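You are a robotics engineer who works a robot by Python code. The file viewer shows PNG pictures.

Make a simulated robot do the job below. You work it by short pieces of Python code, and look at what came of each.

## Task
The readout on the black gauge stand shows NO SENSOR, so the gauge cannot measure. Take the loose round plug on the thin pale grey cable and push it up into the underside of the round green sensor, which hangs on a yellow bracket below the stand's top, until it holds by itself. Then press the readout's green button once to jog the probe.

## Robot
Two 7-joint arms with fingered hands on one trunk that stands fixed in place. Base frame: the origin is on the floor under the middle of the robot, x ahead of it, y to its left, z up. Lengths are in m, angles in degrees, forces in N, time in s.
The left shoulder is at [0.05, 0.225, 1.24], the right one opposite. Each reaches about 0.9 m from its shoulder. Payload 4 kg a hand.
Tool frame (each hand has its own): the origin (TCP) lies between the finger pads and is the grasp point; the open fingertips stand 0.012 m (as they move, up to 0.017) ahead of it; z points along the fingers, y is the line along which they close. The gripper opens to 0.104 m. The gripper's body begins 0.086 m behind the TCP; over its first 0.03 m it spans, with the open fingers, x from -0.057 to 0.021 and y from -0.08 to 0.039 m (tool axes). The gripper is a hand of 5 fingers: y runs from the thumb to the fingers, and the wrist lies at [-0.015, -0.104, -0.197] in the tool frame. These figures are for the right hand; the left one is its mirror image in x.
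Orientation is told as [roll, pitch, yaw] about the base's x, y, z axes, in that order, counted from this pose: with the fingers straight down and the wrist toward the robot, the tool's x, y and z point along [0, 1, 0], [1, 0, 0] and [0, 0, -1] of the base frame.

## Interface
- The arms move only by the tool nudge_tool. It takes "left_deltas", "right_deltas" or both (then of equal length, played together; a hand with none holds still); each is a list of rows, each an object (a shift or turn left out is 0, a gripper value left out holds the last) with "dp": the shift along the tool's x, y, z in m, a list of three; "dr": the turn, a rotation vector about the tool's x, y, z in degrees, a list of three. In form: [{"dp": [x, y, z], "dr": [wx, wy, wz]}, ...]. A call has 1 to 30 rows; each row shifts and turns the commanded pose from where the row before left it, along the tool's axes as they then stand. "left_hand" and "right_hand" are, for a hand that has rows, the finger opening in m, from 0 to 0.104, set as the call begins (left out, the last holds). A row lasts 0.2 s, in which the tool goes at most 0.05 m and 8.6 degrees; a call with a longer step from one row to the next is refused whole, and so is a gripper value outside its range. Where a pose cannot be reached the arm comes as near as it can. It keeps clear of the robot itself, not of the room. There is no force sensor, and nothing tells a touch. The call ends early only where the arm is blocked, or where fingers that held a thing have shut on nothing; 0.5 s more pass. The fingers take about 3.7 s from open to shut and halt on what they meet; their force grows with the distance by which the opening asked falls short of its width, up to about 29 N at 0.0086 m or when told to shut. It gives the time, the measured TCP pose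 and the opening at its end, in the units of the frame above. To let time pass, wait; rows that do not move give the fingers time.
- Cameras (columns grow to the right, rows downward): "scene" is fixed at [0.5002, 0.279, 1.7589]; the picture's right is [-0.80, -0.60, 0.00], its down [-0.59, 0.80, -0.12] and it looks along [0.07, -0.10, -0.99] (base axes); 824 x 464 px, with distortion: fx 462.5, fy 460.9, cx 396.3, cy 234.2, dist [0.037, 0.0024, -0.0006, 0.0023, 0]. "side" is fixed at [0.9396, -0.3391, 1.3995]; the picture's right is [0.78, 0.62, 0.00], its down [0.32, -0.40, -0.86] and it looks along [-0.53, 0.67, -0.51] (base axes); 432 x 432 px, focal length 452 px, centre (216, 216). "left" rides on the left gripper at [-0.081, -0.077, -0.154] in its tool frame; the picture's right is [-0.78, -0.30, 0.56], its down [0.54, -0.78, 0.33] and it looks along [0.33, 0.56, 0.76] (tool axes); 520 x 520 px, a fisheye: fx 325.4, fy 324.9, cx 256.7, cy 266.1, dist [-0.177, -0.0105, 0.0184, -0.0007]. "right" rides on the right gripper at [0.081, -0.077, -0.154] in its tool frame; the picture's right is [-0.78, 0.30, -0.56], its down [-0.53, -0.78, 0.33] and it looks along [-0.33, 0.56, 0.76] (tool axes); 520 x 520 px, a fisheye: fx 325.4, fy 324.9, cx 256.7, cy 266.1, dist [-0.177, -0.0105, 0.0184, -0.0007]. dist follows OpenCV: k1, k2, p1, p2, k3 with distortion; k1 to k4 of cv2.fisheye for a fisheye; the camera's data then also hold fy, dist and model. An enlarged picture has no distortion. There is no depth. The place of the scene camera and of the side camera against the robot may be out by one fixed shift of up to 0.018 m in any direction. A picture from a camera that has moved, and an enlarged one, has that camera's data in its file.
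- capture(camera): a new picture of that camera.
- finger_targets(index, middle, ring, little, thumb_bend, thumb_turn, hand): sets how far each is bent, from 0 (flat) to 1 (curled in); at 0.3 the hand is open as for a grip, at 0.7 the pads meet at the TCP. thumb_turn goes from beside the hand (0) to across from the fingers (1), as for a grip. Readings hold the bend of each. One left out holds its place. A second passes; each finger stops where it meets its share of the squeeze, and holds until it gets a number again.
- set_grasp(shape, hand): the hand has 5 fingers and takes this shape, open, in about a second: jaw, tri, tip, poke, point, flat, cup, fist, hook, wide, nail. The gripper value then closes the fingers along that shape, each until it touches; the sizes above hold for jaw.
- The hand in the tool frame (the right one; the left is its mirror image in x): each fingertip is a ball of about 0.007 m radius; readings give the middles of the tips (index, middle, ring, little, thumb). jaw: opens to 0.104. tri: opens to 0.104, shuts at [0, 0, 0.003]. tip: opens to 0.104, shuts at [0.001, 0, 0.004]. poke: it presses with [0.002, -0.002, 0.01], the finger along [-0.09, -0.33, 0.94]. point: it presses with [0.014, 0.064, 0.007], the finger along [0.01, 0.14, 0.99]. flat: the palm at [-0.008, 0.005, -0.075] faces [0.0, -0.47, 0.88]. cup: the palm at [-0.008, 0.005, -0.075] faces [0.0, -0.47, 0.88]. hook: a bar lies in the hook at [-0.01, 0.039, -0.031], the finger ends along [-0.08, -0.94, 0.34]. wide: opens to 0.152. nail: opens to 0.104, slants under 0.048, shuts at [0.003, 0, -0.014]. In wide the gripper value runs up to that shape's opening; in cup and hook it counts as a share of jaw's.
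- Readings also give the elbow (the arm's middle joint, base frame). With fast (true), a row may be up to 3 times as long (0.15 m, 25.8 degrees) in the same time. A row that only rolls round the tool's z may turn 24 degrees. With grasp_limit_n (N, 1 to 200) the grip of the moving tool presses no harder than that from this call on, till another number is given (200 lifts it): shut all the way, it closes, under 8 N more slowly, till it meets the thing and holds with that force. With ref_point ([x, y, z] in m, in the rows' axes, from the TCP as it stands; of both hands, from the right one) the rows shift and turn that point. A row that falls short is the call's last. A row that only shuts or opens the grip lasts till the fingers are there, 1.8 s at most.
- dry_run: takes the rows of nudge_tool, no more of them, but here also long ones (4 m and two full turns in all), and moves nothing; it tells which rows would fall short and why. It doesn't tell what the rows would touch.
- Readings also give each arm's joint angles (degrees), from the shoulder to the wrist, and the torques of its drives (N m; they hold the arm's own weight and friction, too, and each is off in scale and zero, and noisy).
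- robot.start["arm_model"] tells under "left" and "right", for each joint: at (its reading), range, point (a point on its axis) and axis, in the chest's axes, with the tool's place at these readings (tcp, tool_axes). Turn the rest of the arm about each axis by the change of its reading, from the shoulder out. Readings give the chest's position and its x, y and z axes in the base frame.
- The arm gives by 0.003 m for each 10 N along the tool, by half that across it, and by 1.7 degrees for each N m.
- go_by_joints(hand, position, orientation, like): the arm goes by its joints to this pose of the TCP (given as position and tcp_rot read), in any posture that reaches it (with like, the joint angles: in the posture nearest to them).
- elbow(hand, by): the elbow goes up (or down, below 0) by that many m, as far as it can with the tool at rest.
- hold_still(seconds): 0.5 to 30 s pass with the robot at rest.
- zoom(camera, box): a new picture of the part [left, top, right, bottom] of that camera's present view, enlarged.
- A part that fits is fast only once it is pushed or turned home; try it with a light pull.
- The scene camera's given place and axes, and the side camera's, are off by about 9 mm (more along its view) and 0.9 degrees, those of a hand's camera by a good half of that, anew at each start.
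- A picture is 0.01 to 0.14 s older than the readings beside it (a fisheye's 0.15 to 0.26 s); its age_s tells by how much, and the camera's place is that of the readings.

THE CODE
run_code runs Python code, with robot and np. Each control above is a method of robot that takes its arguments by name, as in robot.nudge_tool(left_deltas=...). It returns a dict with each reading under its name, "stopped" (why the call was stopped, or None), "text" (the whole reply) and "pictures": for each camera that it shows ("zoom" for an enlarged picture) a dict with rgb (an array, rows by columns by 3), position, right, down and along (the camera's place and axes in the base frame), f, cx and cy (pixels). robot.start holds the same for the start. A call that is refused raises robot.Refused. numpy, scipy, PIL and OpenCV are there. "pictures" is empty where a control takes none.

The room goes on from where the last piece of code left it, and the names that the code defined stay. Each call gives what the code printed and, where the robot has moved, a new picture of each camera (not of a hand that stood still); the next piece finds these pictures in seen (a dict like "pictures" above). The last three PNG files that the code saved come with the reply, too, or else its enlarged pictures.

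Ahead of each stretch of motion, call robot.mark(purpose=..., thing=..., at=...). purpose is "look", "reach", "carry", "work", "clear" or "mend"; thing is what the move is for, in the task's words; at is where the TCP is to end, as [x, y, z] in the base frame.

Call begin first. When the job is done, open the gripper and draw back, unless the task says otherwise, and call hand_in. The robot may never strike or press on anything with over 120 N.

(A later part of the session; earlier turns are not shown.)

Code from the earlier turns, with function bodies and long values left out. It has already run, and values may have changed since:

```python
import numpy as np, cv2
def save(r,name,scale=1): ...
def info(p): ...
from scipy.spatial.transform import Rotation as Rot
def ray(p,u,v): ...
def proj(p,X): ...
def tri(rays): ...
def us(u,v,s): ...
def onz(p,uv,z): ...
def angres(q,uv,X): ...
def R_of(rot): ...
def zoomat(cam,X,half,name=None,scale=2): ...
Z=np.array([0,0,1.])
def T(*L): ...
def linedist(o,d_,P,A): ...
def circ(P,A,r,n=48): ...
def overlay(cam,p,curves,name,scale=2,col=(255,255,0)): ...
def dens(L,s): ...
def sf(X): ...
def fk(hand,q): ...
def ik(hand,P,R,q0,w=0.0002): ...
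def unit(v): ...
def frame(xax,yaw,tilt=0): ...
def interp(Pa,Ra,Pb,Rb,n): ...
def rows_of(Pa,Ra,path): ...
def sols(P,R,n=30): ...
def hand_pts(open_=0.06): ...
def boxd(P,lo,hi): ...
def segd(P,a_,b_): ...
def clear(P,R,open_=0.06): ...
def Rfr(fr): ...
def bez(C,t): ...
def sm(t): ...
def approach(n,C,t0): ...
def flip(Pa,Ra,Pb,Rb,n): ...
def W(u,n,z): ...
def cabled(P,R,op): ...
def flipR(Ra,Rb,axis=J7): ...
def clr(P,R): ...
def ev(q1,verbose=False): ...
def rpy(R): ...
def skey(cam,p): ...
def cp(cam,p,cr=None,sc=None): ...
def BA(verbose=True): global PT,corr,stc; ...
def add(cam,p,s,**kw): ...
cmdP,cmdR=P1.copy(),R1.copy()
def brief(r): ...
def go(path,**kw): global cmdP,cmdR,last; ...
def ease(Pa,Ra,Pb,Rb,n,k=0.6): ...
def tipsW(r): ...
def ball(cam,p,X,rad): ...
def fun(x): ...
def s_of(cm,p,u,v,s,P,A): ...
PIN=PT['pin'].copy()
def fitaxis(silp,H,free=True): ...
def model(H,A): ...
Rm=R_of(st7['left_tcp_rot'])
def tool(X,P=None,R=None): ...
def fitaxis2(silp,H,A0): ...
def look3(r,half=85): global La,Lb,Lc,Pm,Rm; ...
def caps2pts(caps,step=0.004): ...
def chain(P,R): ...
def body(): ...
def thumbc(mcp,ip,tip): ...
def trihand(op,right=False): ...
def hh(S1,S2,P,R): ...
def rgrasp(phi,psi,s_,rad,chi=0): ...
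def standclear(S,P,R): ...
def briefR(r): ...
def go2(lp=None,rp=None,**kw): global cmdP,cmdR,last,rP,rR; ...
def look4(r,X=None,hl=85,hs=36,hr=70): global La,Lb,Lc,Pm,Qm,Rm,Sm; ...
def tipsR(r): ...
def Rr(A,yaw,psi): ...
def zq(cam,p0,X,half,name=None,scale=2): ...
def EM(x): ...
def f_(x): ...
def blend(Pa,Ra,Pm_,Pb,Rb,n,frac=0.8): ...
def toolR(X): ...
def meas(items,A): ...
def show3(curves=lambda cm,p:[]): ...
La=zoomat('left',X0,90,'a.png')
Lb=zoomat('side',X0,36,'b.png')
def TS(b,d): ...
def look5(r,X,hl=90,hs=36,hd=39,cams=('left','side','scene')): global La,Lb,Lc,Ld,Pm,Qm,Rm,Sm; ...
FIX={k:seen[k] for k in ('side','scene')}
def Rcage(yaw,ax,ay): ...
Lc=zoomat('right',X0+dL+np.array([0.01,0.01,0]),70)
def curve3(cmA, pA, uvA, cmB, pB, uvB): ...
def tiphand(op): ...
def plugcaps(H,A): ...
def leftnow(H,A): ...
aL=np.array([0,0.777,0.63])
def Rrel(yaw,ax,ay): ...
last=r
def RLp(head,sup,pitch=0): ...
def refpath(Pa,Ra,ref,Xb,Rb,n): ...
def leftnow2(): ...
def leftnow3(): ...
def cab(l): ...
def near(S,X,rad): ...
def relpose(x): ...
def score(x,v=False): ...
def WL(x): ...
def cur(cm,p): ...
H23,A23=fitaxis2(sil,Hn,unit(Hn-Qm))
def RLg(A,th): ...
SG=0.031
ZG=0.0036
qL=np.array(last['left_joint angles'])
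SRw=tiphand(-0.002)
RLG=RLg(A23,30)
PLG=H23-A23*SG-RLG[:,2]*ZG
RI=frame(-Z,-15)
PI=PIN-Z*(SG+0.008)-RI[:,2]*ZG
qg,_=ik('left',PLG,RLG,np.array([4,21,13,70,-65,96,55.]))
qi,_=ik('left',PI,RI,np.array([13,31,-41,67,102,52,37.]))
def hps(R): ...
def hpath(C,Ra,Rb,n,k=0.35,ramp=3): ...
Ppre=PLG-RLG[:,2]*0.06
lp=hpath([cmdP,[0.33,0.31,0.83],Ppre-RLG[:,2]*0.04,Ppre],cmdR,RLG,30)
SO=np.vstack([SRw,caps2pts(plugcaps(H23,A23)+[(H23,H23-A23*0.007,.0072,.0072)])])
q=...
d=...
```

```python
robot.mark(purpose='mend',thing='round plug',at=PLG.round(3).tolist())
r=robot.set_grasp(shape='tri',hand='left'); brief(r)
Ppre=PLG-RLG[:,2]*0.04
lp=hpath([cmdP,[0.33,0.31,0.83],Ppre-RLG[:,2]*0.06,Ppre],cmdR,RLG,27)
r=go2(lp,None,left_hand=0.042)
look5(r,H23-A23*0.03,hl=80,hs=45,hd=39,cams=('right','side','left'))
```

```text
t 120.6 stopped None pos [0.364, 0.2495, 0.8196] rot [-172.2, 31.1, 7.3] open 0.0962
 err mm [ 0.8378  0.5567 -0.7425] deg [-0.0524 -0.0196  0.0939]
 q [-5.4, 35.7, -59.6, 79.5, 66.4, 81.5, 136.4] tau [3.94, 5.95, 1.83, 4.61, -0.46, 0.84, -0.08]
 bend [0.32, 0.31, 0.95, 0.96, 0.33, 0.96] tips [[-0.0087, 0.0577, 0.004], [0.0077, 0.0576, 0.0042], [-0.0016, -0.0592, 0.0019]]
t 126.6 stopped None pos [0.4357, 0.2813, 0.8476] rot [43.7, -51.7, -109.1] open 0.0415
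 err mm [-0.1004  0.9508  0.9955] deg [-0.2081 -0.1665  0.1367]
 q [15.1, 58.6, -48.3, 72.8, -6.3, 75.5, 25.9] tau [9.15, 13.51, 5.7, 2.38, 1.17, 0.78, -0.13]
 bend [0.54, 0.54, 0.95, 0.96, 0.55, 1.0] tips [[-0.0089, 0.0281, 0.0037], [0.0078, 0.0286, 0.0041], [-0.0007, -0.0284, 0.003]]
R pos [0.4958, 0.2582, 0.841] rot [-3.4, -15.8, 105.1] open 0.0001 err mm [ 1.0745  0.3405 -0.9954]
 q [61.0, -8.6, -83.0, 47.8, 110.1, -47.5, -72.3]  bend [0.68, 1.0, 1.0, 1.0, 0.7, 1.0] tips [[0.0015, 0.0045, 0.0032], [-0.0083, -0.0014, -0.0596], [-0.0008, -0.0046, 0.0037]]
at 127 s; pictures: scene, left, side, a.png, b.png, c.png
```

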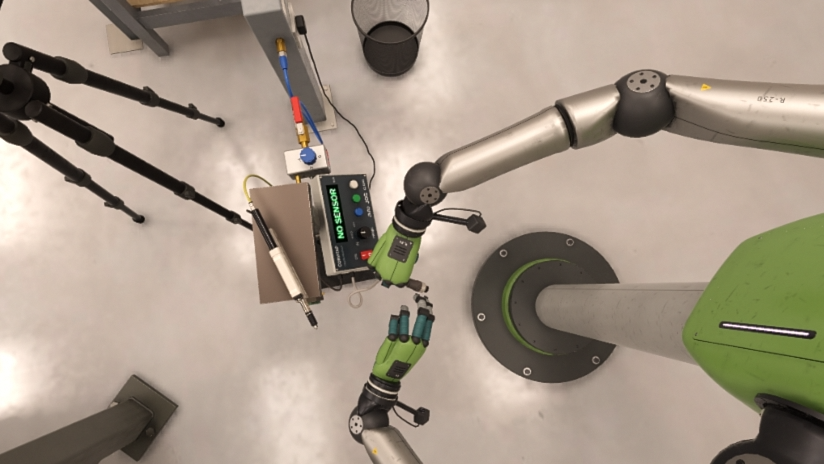

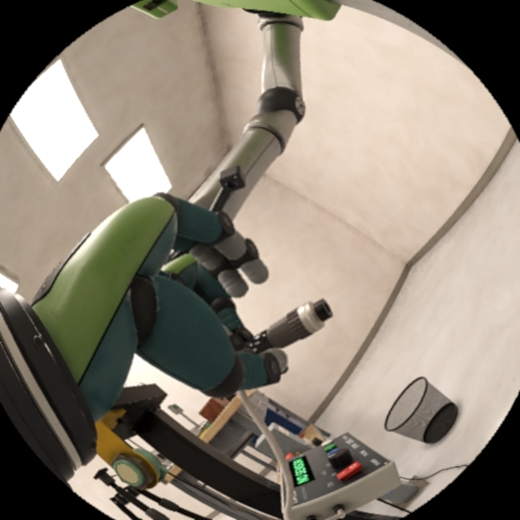

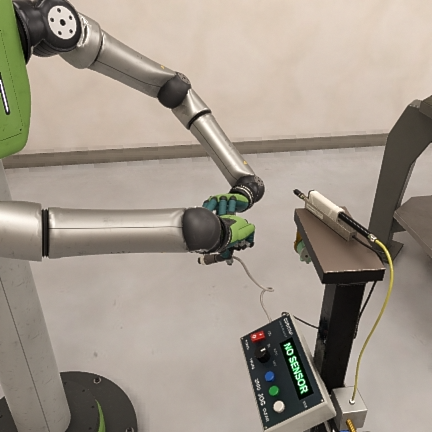

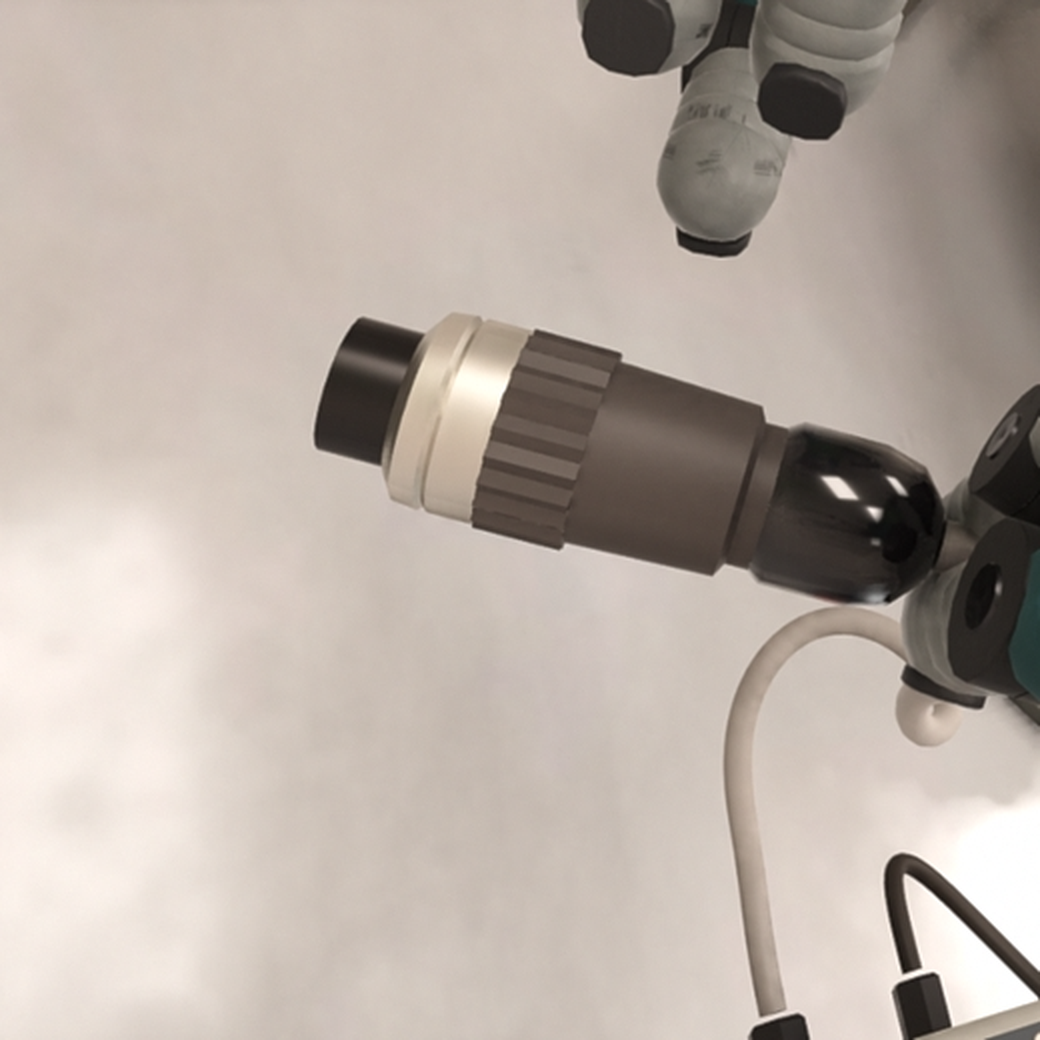

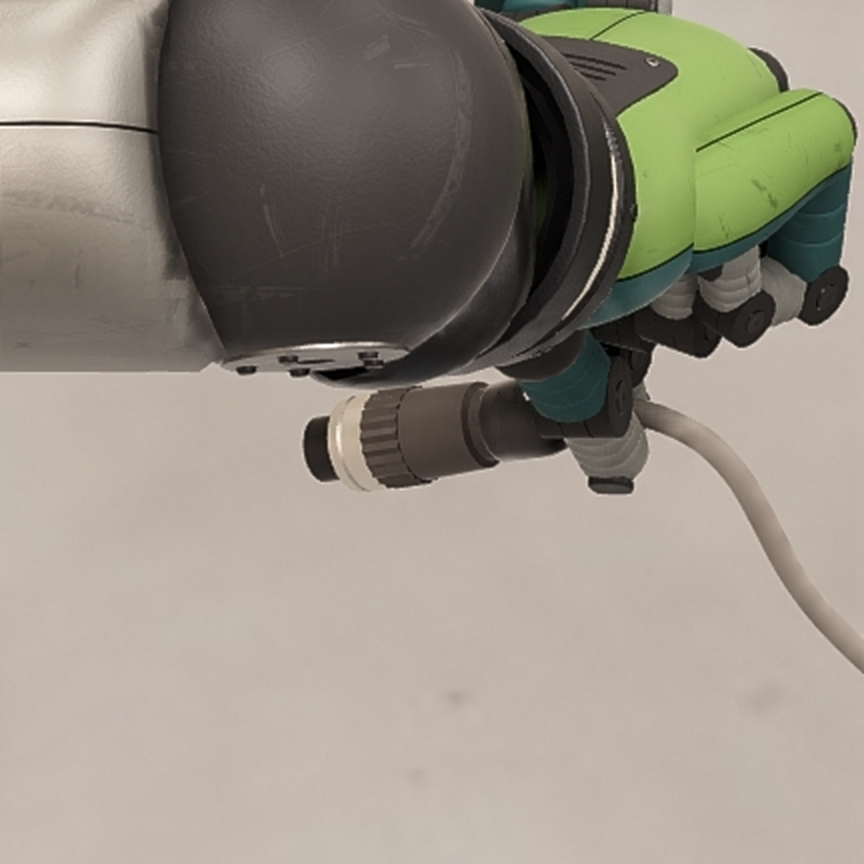

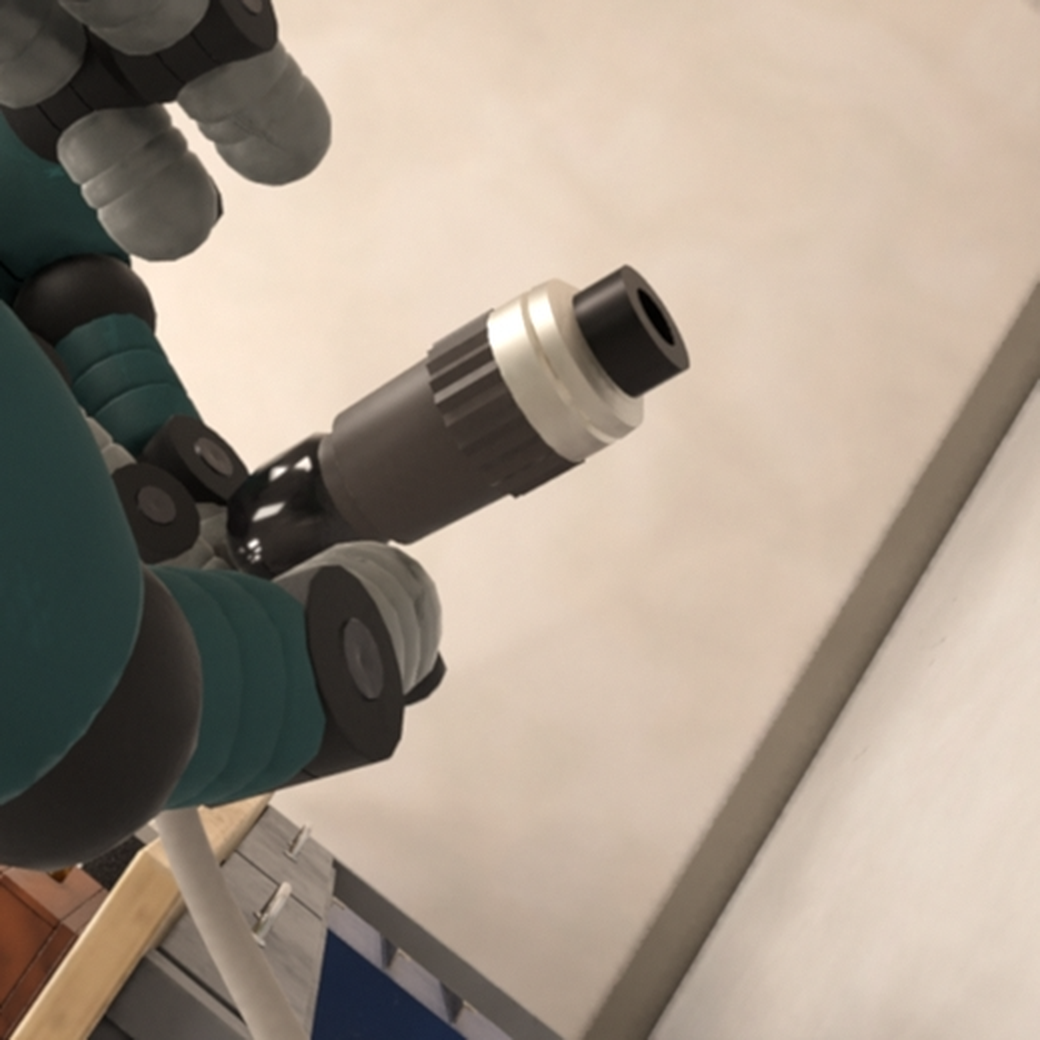

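```python
st24=last
Hn,e=T(('left',La,656,316,2),('right',Lc,338,382,2),('side',Lb,316,449,2)); print('nose',Hn,tool(Hn)*1000,e)
sil=[('side',Lb,450,383,2,'b'),('side',Lb,460,473,2,'b'),('side',Lb,365,491,2,'c'),('side',Lb,530,457,2,'o'),
('left',La,600,279,2,'n'),('left',La,662,383,2,'n'),('left',La,510,301,2,'c'),('left',La,600,450,2,'c'),('left',La,380,386,2,'b'),('left',La,455,521,2,'b'),('left',La,290,448,2,'o'),
('right',Lc,390,323,2,'n'),('right',Lc,350,457,2,'n'),('right',Lc,510,324,2,'c'),('right',Lc,450,517,2,'c'),('right',Lc,710,390,2,'b'),('right',Lc,670,566,2,'b'),('right',Lc,850,434,2,'o'),('right',Lc,805,596,2,'o')]
H24,A24=fitaxis2(sil,Hn,A23); print(H24,A24,H23,A23); print('grip pt in L',tool(H24-A24*SG)*1000,Rm.T@A24)
X,e=T(('left',La,365,615,2),('right',Lc,720,178,2)); print('thumb',tool(X)*1000,e)
X,e=T(('left',La,160,198,2),('right',Lc,822,45,2)); print('middle',tool(X)*1000,e)
print(tool(cp('right',Lc)['position']))
```

```text
nose [0.4296 0.2387 0.816 ] [-30.5206   1.3429  43.753 ] [0.0003 0.0005 0.0007]
[-0.97  1.22  1.11  0.91 -0.05 -0.13 -0.14 -0.25  0.15 -0.25  0.19  0.18 -0.25  0.07 -0.39  0.09 -0.31  0.51  0.   -0.3  -0.26]
[0.4294 0.239  0.8162] [-0.8725 -0.2612 -0.4129] [0.4293 0.2387 0.8137] [-0.8625 -0.2722 -0.4267]
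grip pt in L [ 0.4719  1.2214 44.0867] [-0.9997  0.0059 -0.0235]
thumb [ -0.6433 -28.0692   2.5311] [0.0004 0.0004]
middle [ 7.9454 27.8061  3.1345] [0.0005 0.0005]
[0.0096 0.1843 0.0651]
at 127 s; pictures: none, as the robot has not moved
```

```python
def align(a,b):
    c=np.cross(a,b); return Rot.from_rotvec(unit(c)*np.arctan2(np.linalg.norm(c),a@b)).as_matrix()
Rn=cmdR@align(np.array([-1.,0,0]),Rm.T@A24); Pn=cmdP+cmdR@np.array([0.0005,0.0013,0.0410])
r=go2(ease(cmdP,cmdR,Pn,Rn,6),None,left_hand=0.034)
look5(r,H24-A24*0.03,hl=70,hs=40,hd=39,cams=('right','scene','left'))
```

```text
t 128.3 stopped None pos [0.4552, 0.2485, 0.8302] rot [41.5, -51.9, -108.4] open 0.0334
 err mm [0.204  0.008  0.9041] deg [-0.0739  0.14    0.012 ]
 q [19.7, 53.8, -52.2, 69.6, -8.3, 73.5, 27.4] tau [10.57, 12.33, 5.86, 2.82, 1.13, 0.8, -0.11]
 bend [0.56, 0.57, 0.95, 0.96, 0.57, 1.0] tips [[-0.0088, 0.0243, 0.0032], [0.0096, 0.0243, 0.0043], [-0.0001, -0.0247, 0.0033]]
R pos [0.4957, 0.2583, 0.8411] rot [-3.4, -15.8, 105.1] open 0.0001 err mm [ 0.9745  0.4405 -0.8954]
 q [61.0, -8.6, -83.0, 47.8, 110.1, -47.5, -72.3]  bend [0.68, 1.0, 1.0, 1.0, 0.7, 1.0] tips [[0.0015, 0.0045, 0.0032], [-0.0083, -0.0014, -0.0596], [-0.0008, -0.0046, 0.0037]]
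at 128 s; pictures: scene, left, side, a.png, b.png, c.png
```

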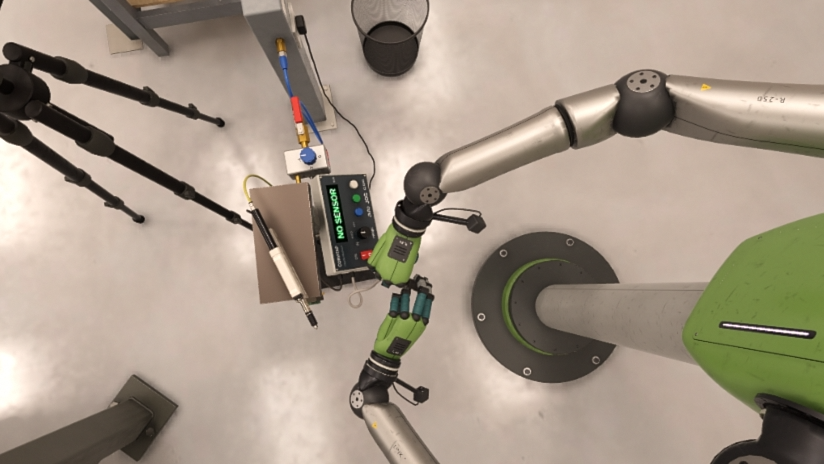

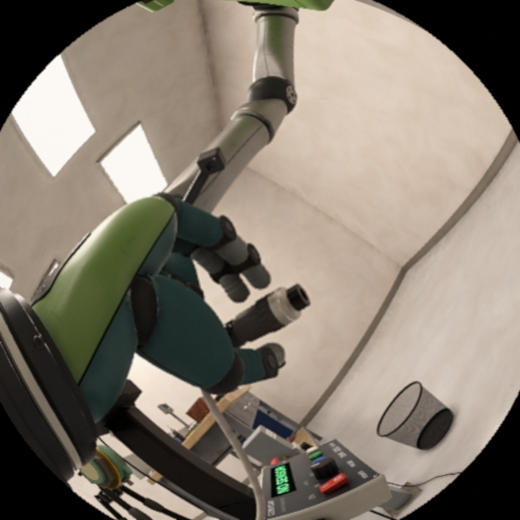

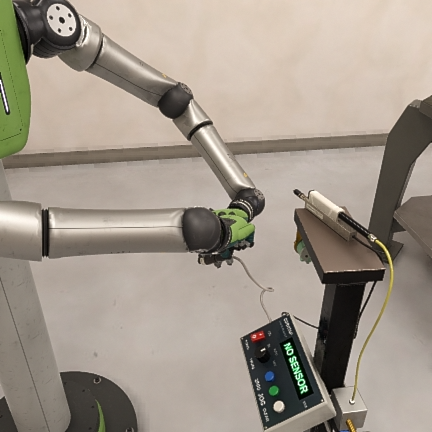

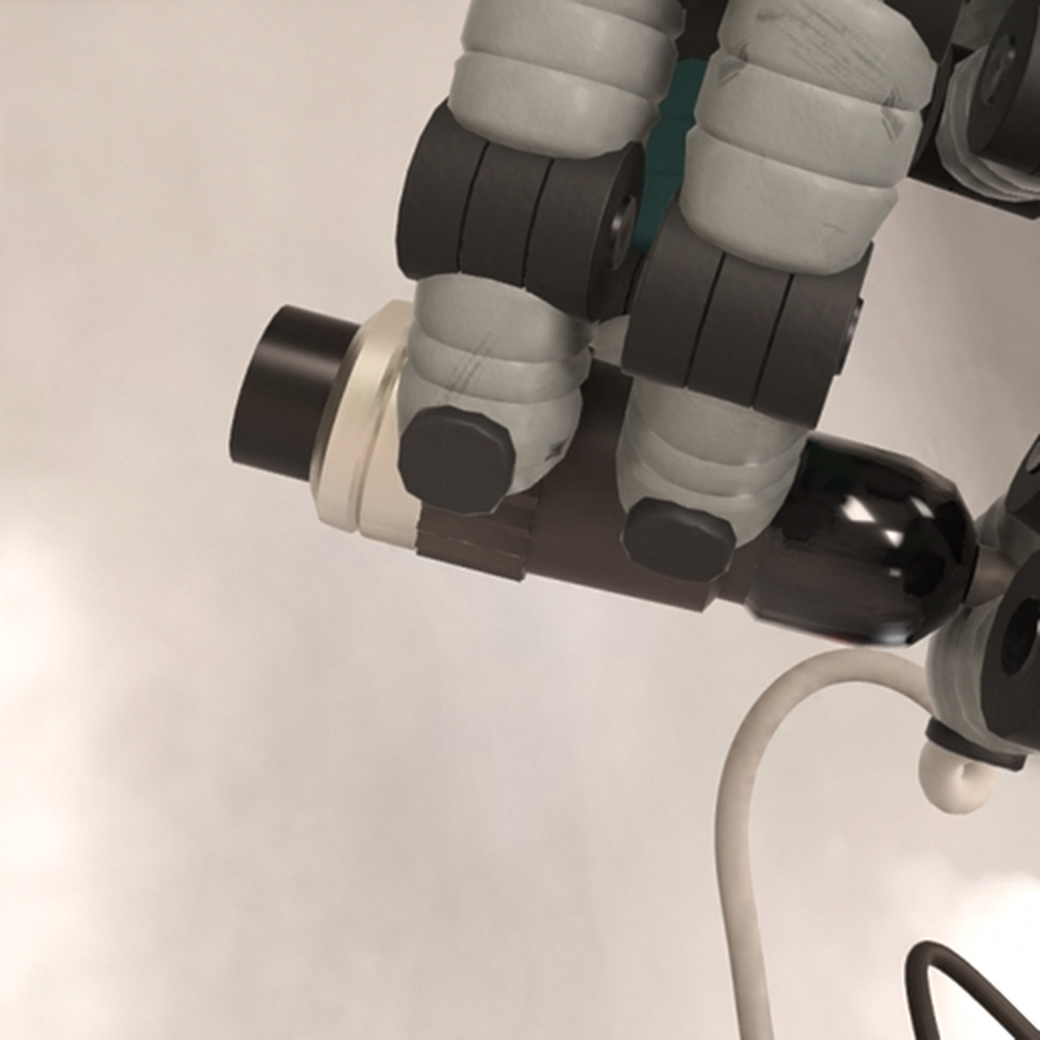

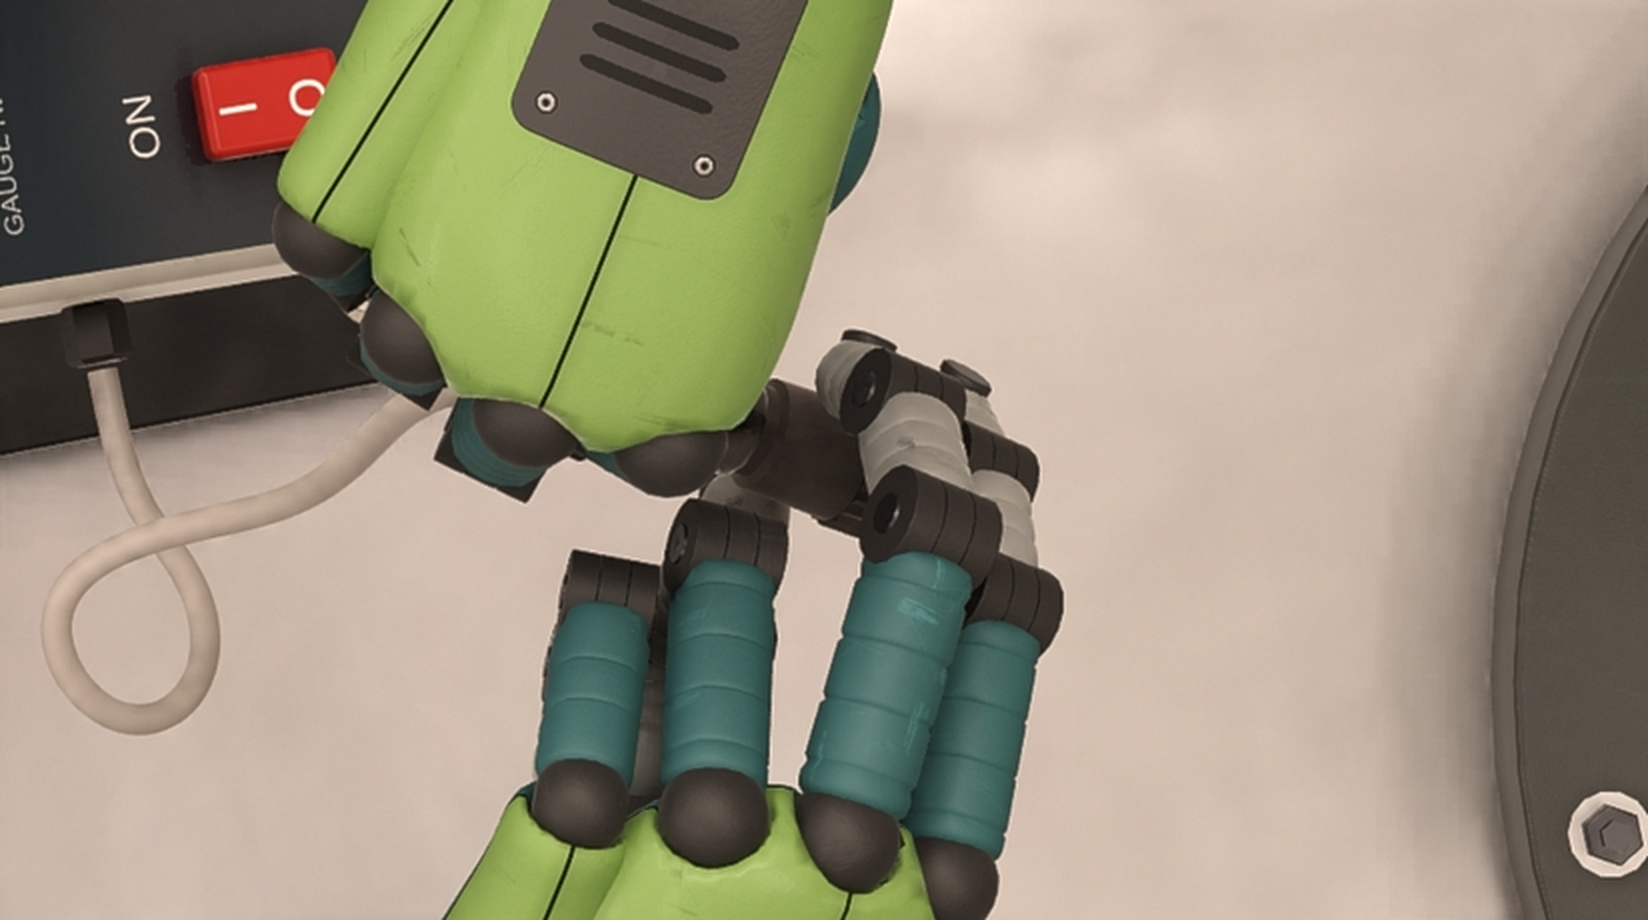

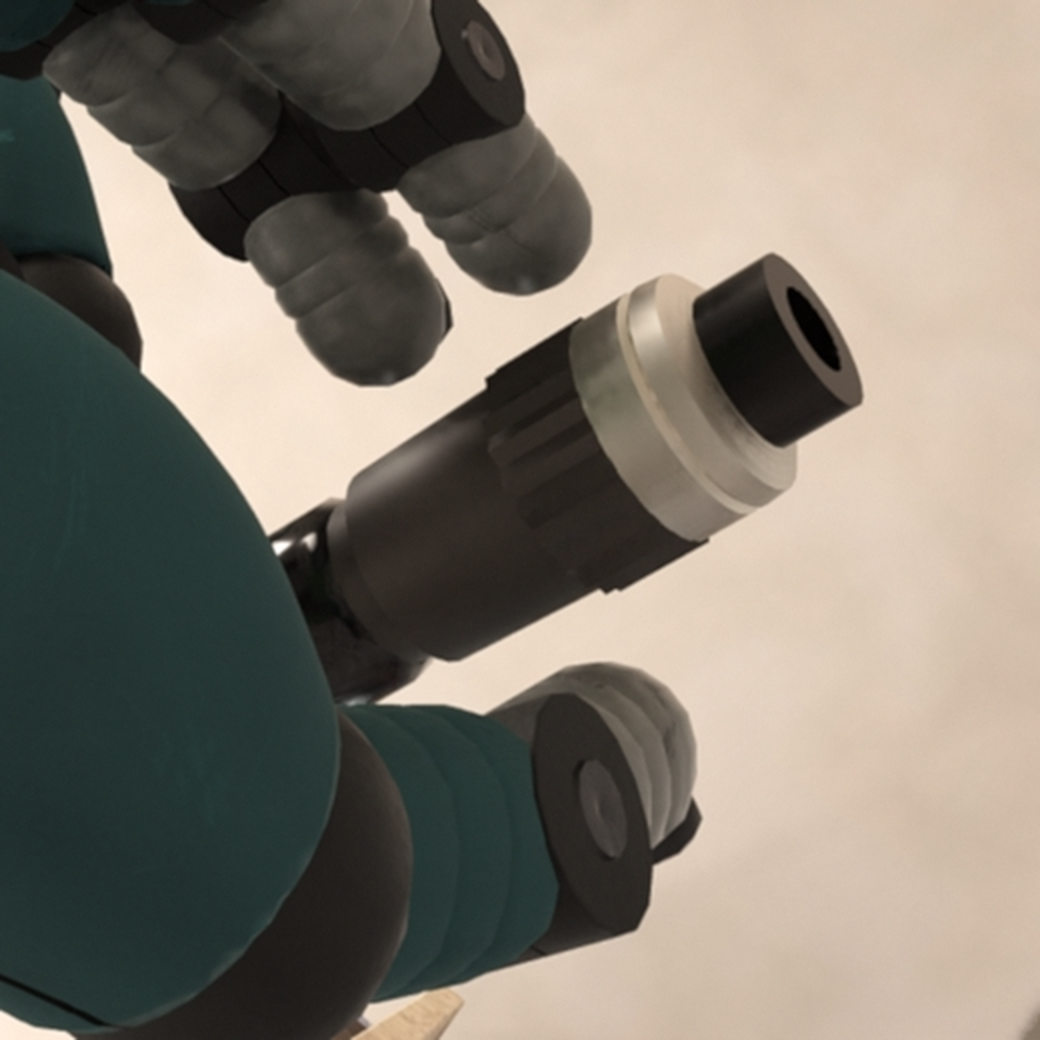

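```python
st25=last
Hn,e=T(('left',La,812,327,2),('right',Lc,259,383,2)); print('nose',tool(Hn)*1000,e)
sil=[('left',La,735,273,2,'n'),('left',La,825,424,2,'n'),('left',La,600,309,2,'c'),('left',La,730,527,2,'c'),('left',La,420,433,2,'b'),('left',La,530,625,2,'b'),('left',La,300,517,2,'o'),
('right',Lc,325,313,2,'n'),('right',Lc,270,471,2,'n'),('right',Lc,400,301,2,'c'),('right',Lc,385,541,2,'c'),('right',Lc,608,364,2,'b'),('right',Lc,640,598,2,'b'),('right',Lc,860,443,2,'o'),('right',Lc,810,633,2,'o')]
H25,A25=fitaxis2(sil,Hn,A24); print('grip pt in L',tool(H25-A25*SG)*1000,Rm.T@A25)
Xi,e=T(('left',La,520,222,2),('right',Lc,489,408,2)); print('index',tool(Xi)*1000,e)
Xm,e=T(('left',La,371,311,2),('right',Lc,707,468,2)); print('middle',tool(Xm)*1000,e)
Lb=zq('side',FIX['side'],H25-A25*0.03,36)
for cm,p,nm in (('left',La,'a.png'),('side',Lb,'b.png'),('right',Lc,'c.png')):
    overlay(cm,p,[ball(cm,p,Xi,0.0067),ball(cm,p,Xm,0.0068),ball(cm,p,tipsW(last)[4],0.0075),np.array([H25,H25-A25*0.065])],nm)
```

```text
nose [-30.8562  -2.3561   1.9018] [0.0004 0.0004]
[-0.18 -0.08 -0.28 -0.1  -0.18 -0.21 -0.02  0.22 -0.02 -0.37 -0.09  0.18  0.11  0.27  0.21  0.1  -0.07]
grip pt in L [ 0.1424 -2.5621  1.5963] [-0.9999  0.0026  0.0101]
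index [-9.2648 21.6484  1.7213] [0.0002 0.0002]
middle [ 8.2622 22.537   1.8007] [0.0003 0.0003]
at 128 s; pictures: a.png, b.png, c.png
```

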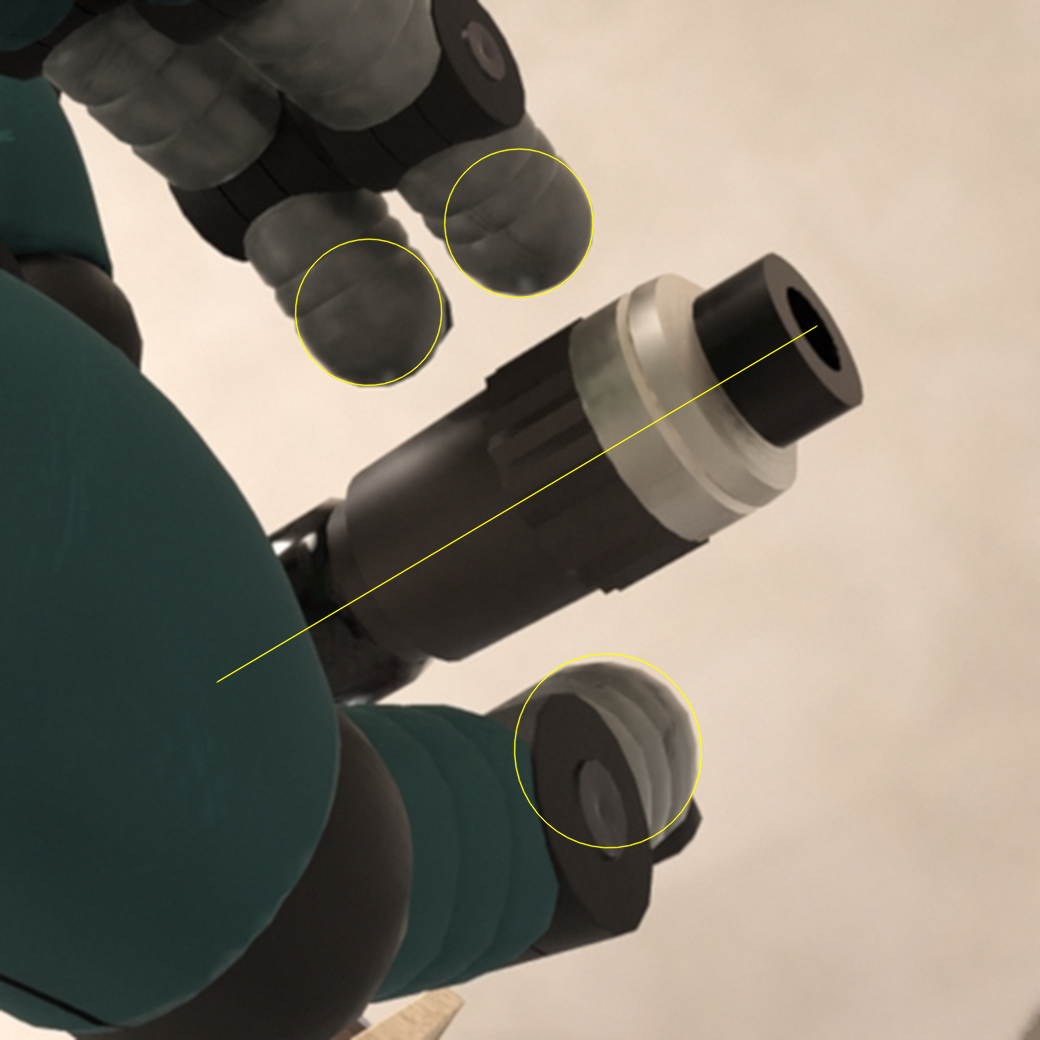

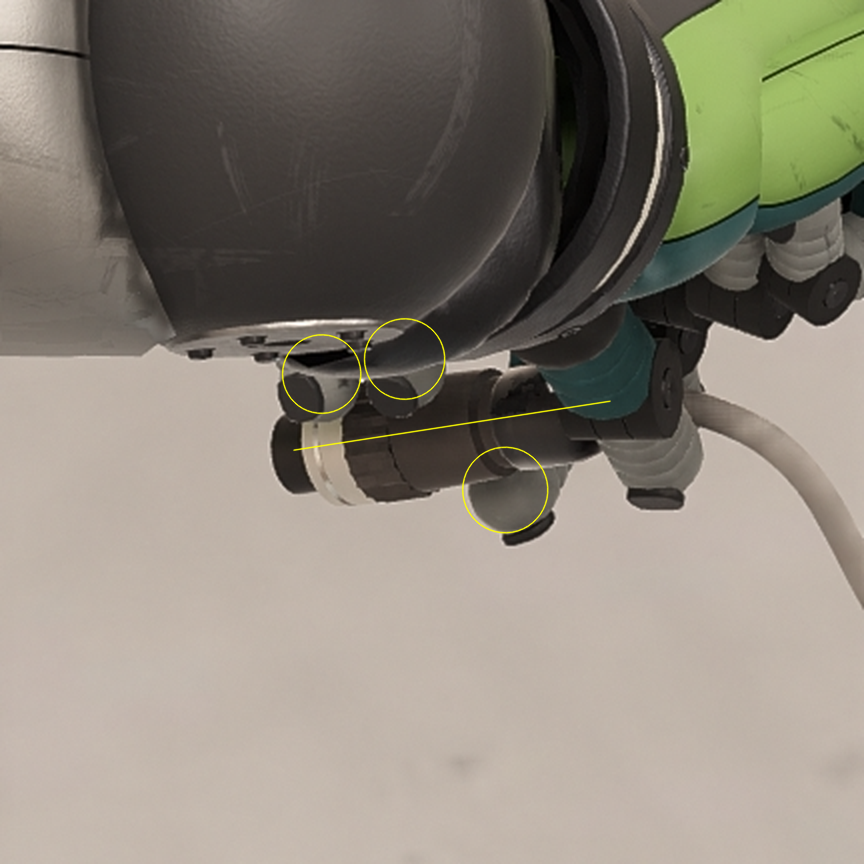

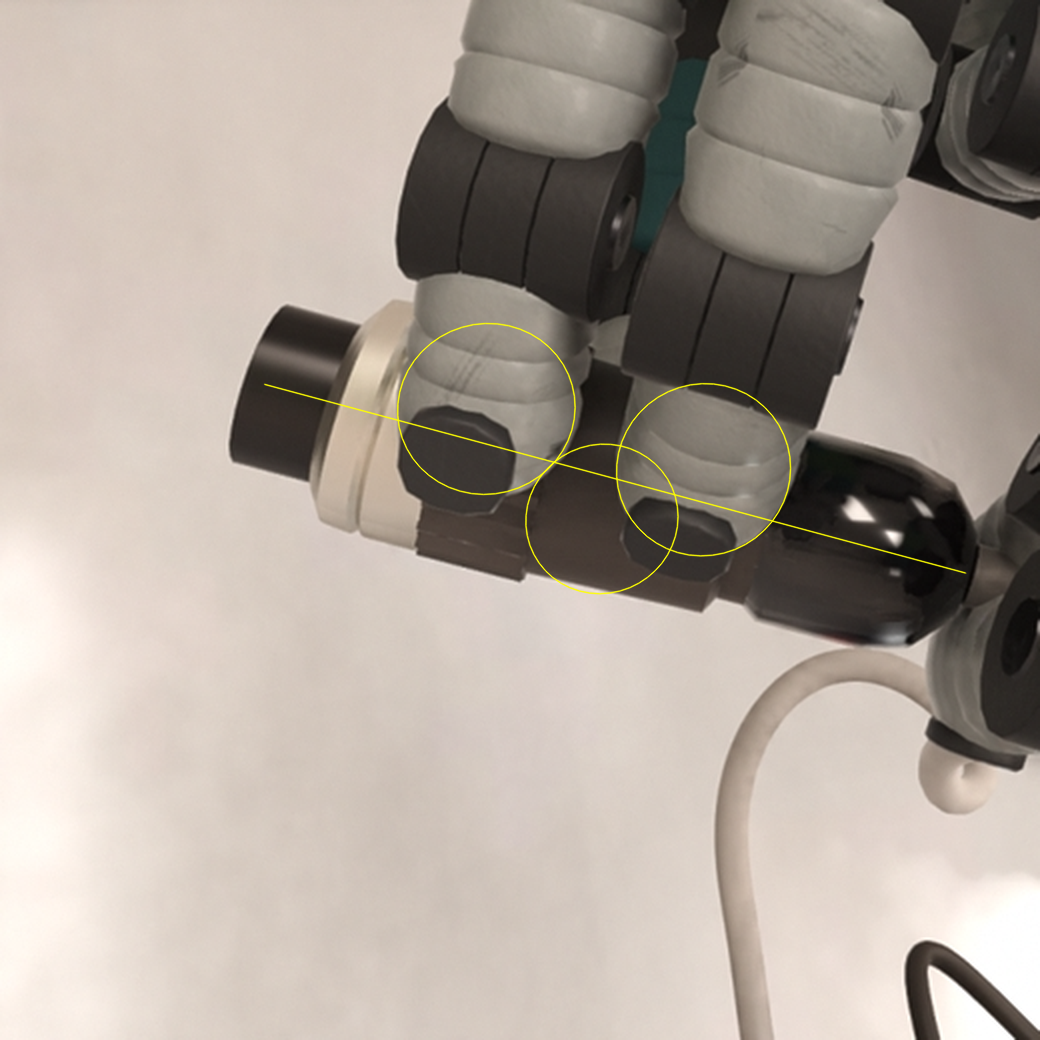

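```python
r=go2([(cmdP,cmdR)]*2,None,left_hand=0.0,grasp_limit_n=13)
BOXL=[200,240,340,380]
def lz(name='c.png'):
    global La
    La=robot.zoom(camera='left',box=BOXL)['pictures']['zoom']; save(La,name,2)
look5(r,H24-A24*0.03,hl=70,hs=36,cams=('right','side')); lz()
```

```text
t 130.2 stopped None pos [0.4552, 0.2488, 0.8307] rot [41.5, -51.9, -108.4] open 0.0124
 err mm [0.204  0.308  1.4041] deg [-0.0739  0.14    0.012 ]
 q [19.7, 53.9, -52.2, 69.7, -8.2, 73.5, 27.4] tau [10.96, 11.74, 5.66, 2.94, 1.05, 0.69, -0.12]
 bend [0.65, 0.66, 1.0, 1.0, 0.63, 1.0] tips [[-0.0102, 0.0124, 0.005], [0.009, 0.013, 0.0038], [0.001, -0.017, 0.0031]]
R pos [0.4957, 0.2584, 0.841] rot [-3.5, -15.9, 105.1] open 0.0001 err mm [ 0.9745  0.5405 -0.9954]
 q [61.0, -8.6, -83.0, 47.9, 110.1, -47.5, -72.3]  bend [0.68, 1.0, 1.0, 1.0, 0.7, 1.0] tips [[0.0015, 0.0045, 0.0032], [-0.0083, -0.0014, -0.0596], [-0.0008, -0.0046, 0.0037]]
at 130 s; pictures: scene, left, side, a.png, b.png, c.png
```

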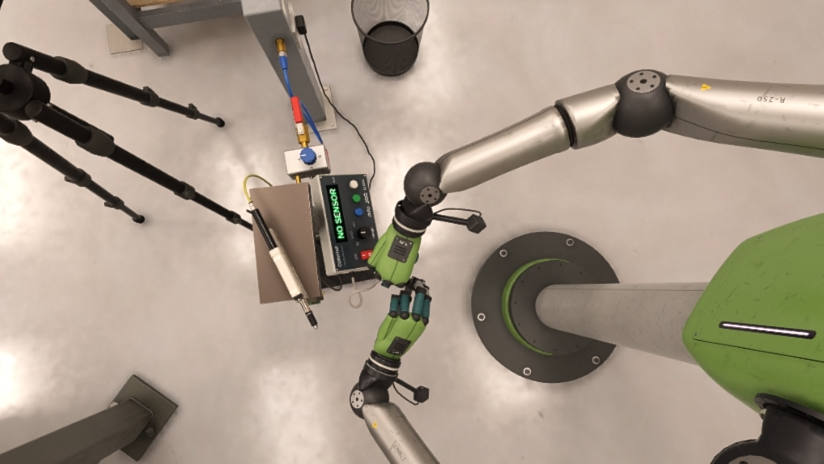

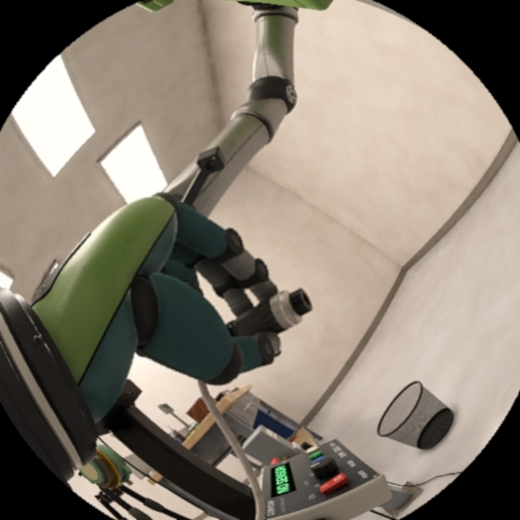

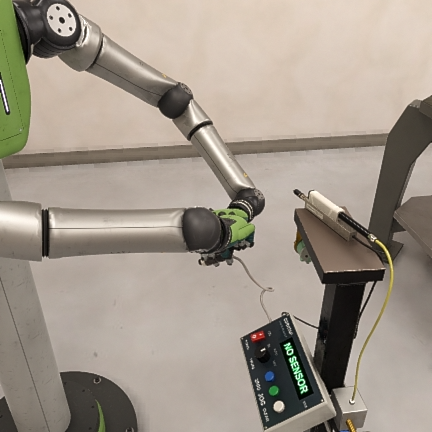

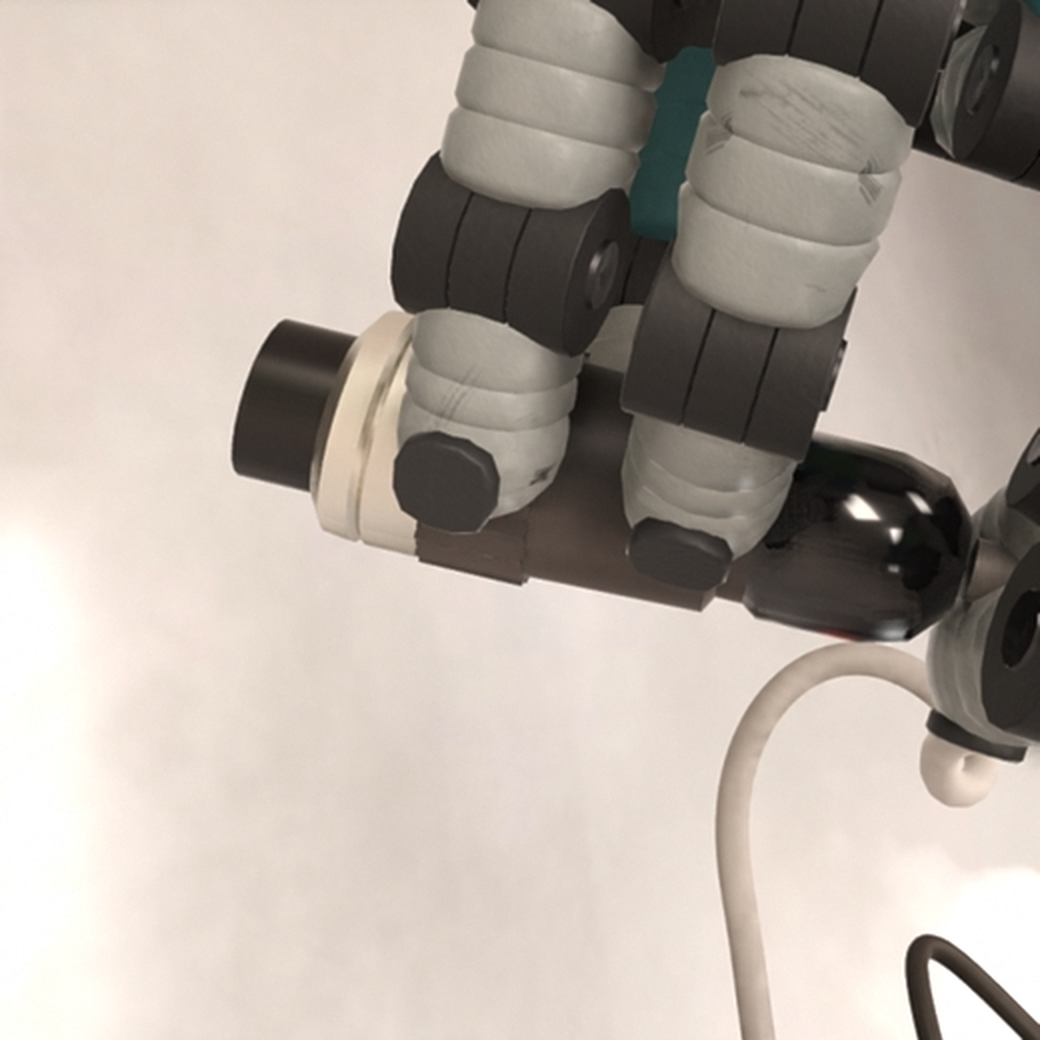

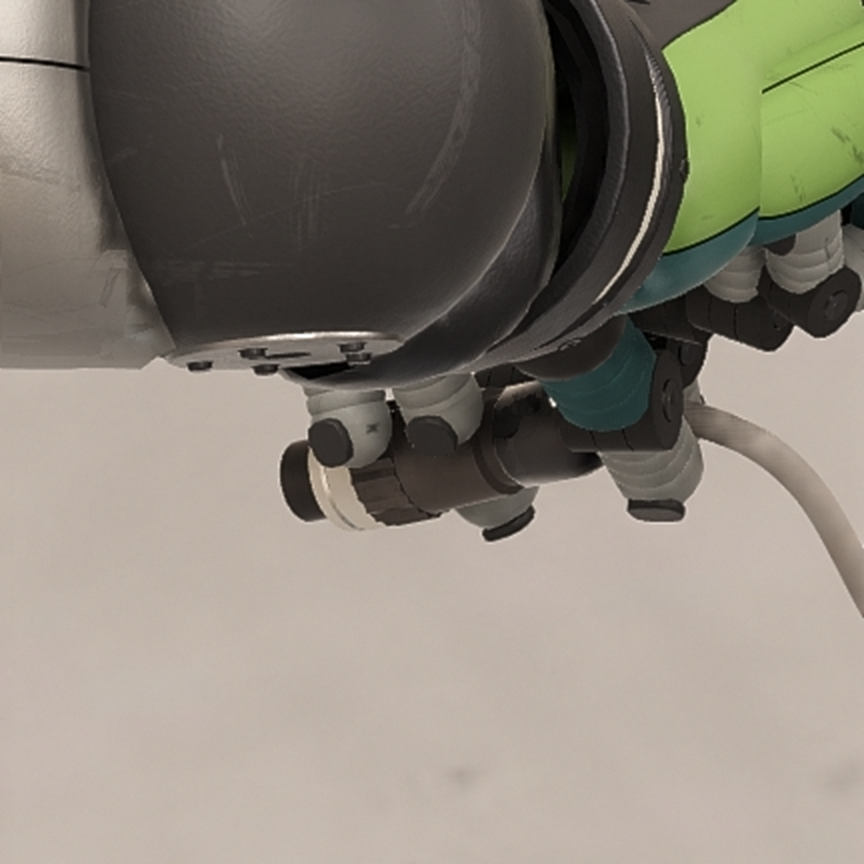

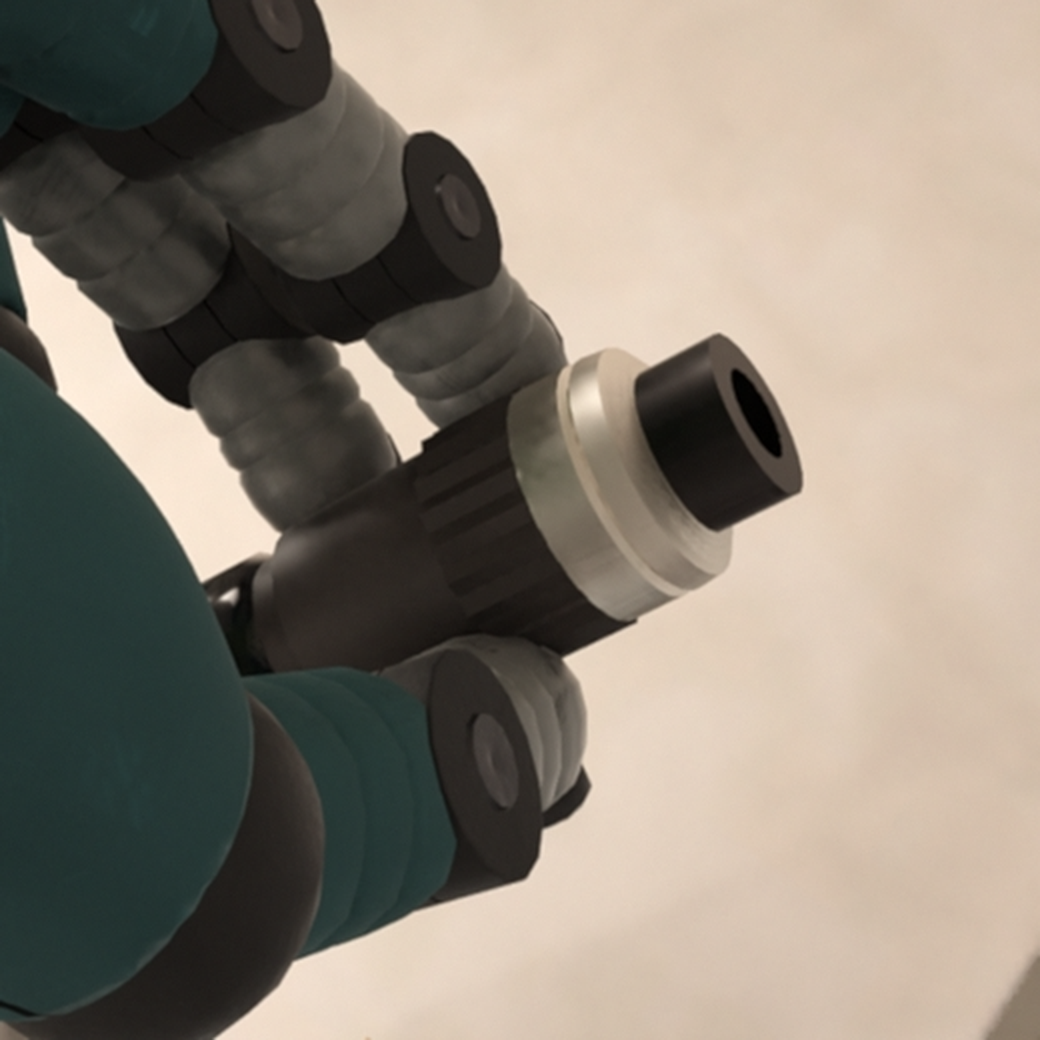

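```python
st26=last; L26=(La,Lb,Lc)
Hn,e=T(('left',La,756,412,2),('right',Lc,260,396,2)); print('nose',tool(Hn)*1000,e)
sil=[('left',La,678,355,2,'n'),('left',La,760,511,2,'n'),('left',La,540,381,2,'c'),('left',La,660,607,2,'c'),('left',La,360,484,2,'b'),('left',La,230,565,2,'o'),
('right',Lc,325,327,2,'n'),('right',Lc,270,482,2,'n'),('right',Lc,400,312,2,'c'),('right',Lc,385,549,2,'c'),('right',Lc,608,370,2,'b'),('right',Lc,640,599,2,'b'),('right',Lc,860,443,2,'o'),('right',Lc,810,629,2,'o')]
H26,A26=fitaxis2(sil,Hn,A25); print('grip pt in L',tool(H26-A26*SG)*1000,Rm.T@A26)
Xi,e=T(('left',La,495,373,2),('right',Lc,483,435,2)); print('index',tool(Xi)*1000,e)
Xm,e=T(('left',La,317,465,2),('right',Lc,703,481,2)); print('middle',tool(Xm)*1000,e)
Xi2,e=T(('side',Lb,348,427,2),('right',Lc,483,435,2)); print('index RS',tool(Xi2)*1000,e)
Xm2,e=T(('side',Lb,441,410,2),('right',Lc,703,481,2)); print('middle RS',tool(Xm2)*1000,e)
Xt,e=T(('side',Lb,496,490,2),('left',La,497,724,2)); print('thumb LS',tool(Xt)*1000,e)
for cm,p,nm in (('left',La,'a.png'),('right',Lc,'c.png')):
    overlay(cm,p,[ball(cm,p,Xi,0.0067),ball(cm,p,Xm,0.0068),ball(cm,p,Xt,0.0073),np.array([H26,H26-A26*0.065])],nm)
```

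```text
nose [-30.7968  -4.8959   3.7642] [0.0005 0.0005]
[-0.22 -0.11 -0.28 -0.07  0.09 -0.01  0.12 -0.06 -0.36 -0.1   0.07  0.02  0.02  0.03  0.15 -0.06]
grip pt in L [ 0.1373 -3.2231  2.9415] [-0.9979 -0.0588  0.0282]
index [-10.0688  10.9543   3.6208] [0. 0.]
middle [ 8.6341 11.7988  2.3286] [0.0003 0.0003]
index RS [-10.5352  10.1814   4.0243] [0.0006 0.0006]
middle RS [7.9939 9.5208 2.8372] [0.0007 0.0007]
thumb LS [  2.3516 -16.7272   5.7839] [0.0006 0.0006]
at 130 s; pictures: a.png, c.png
```

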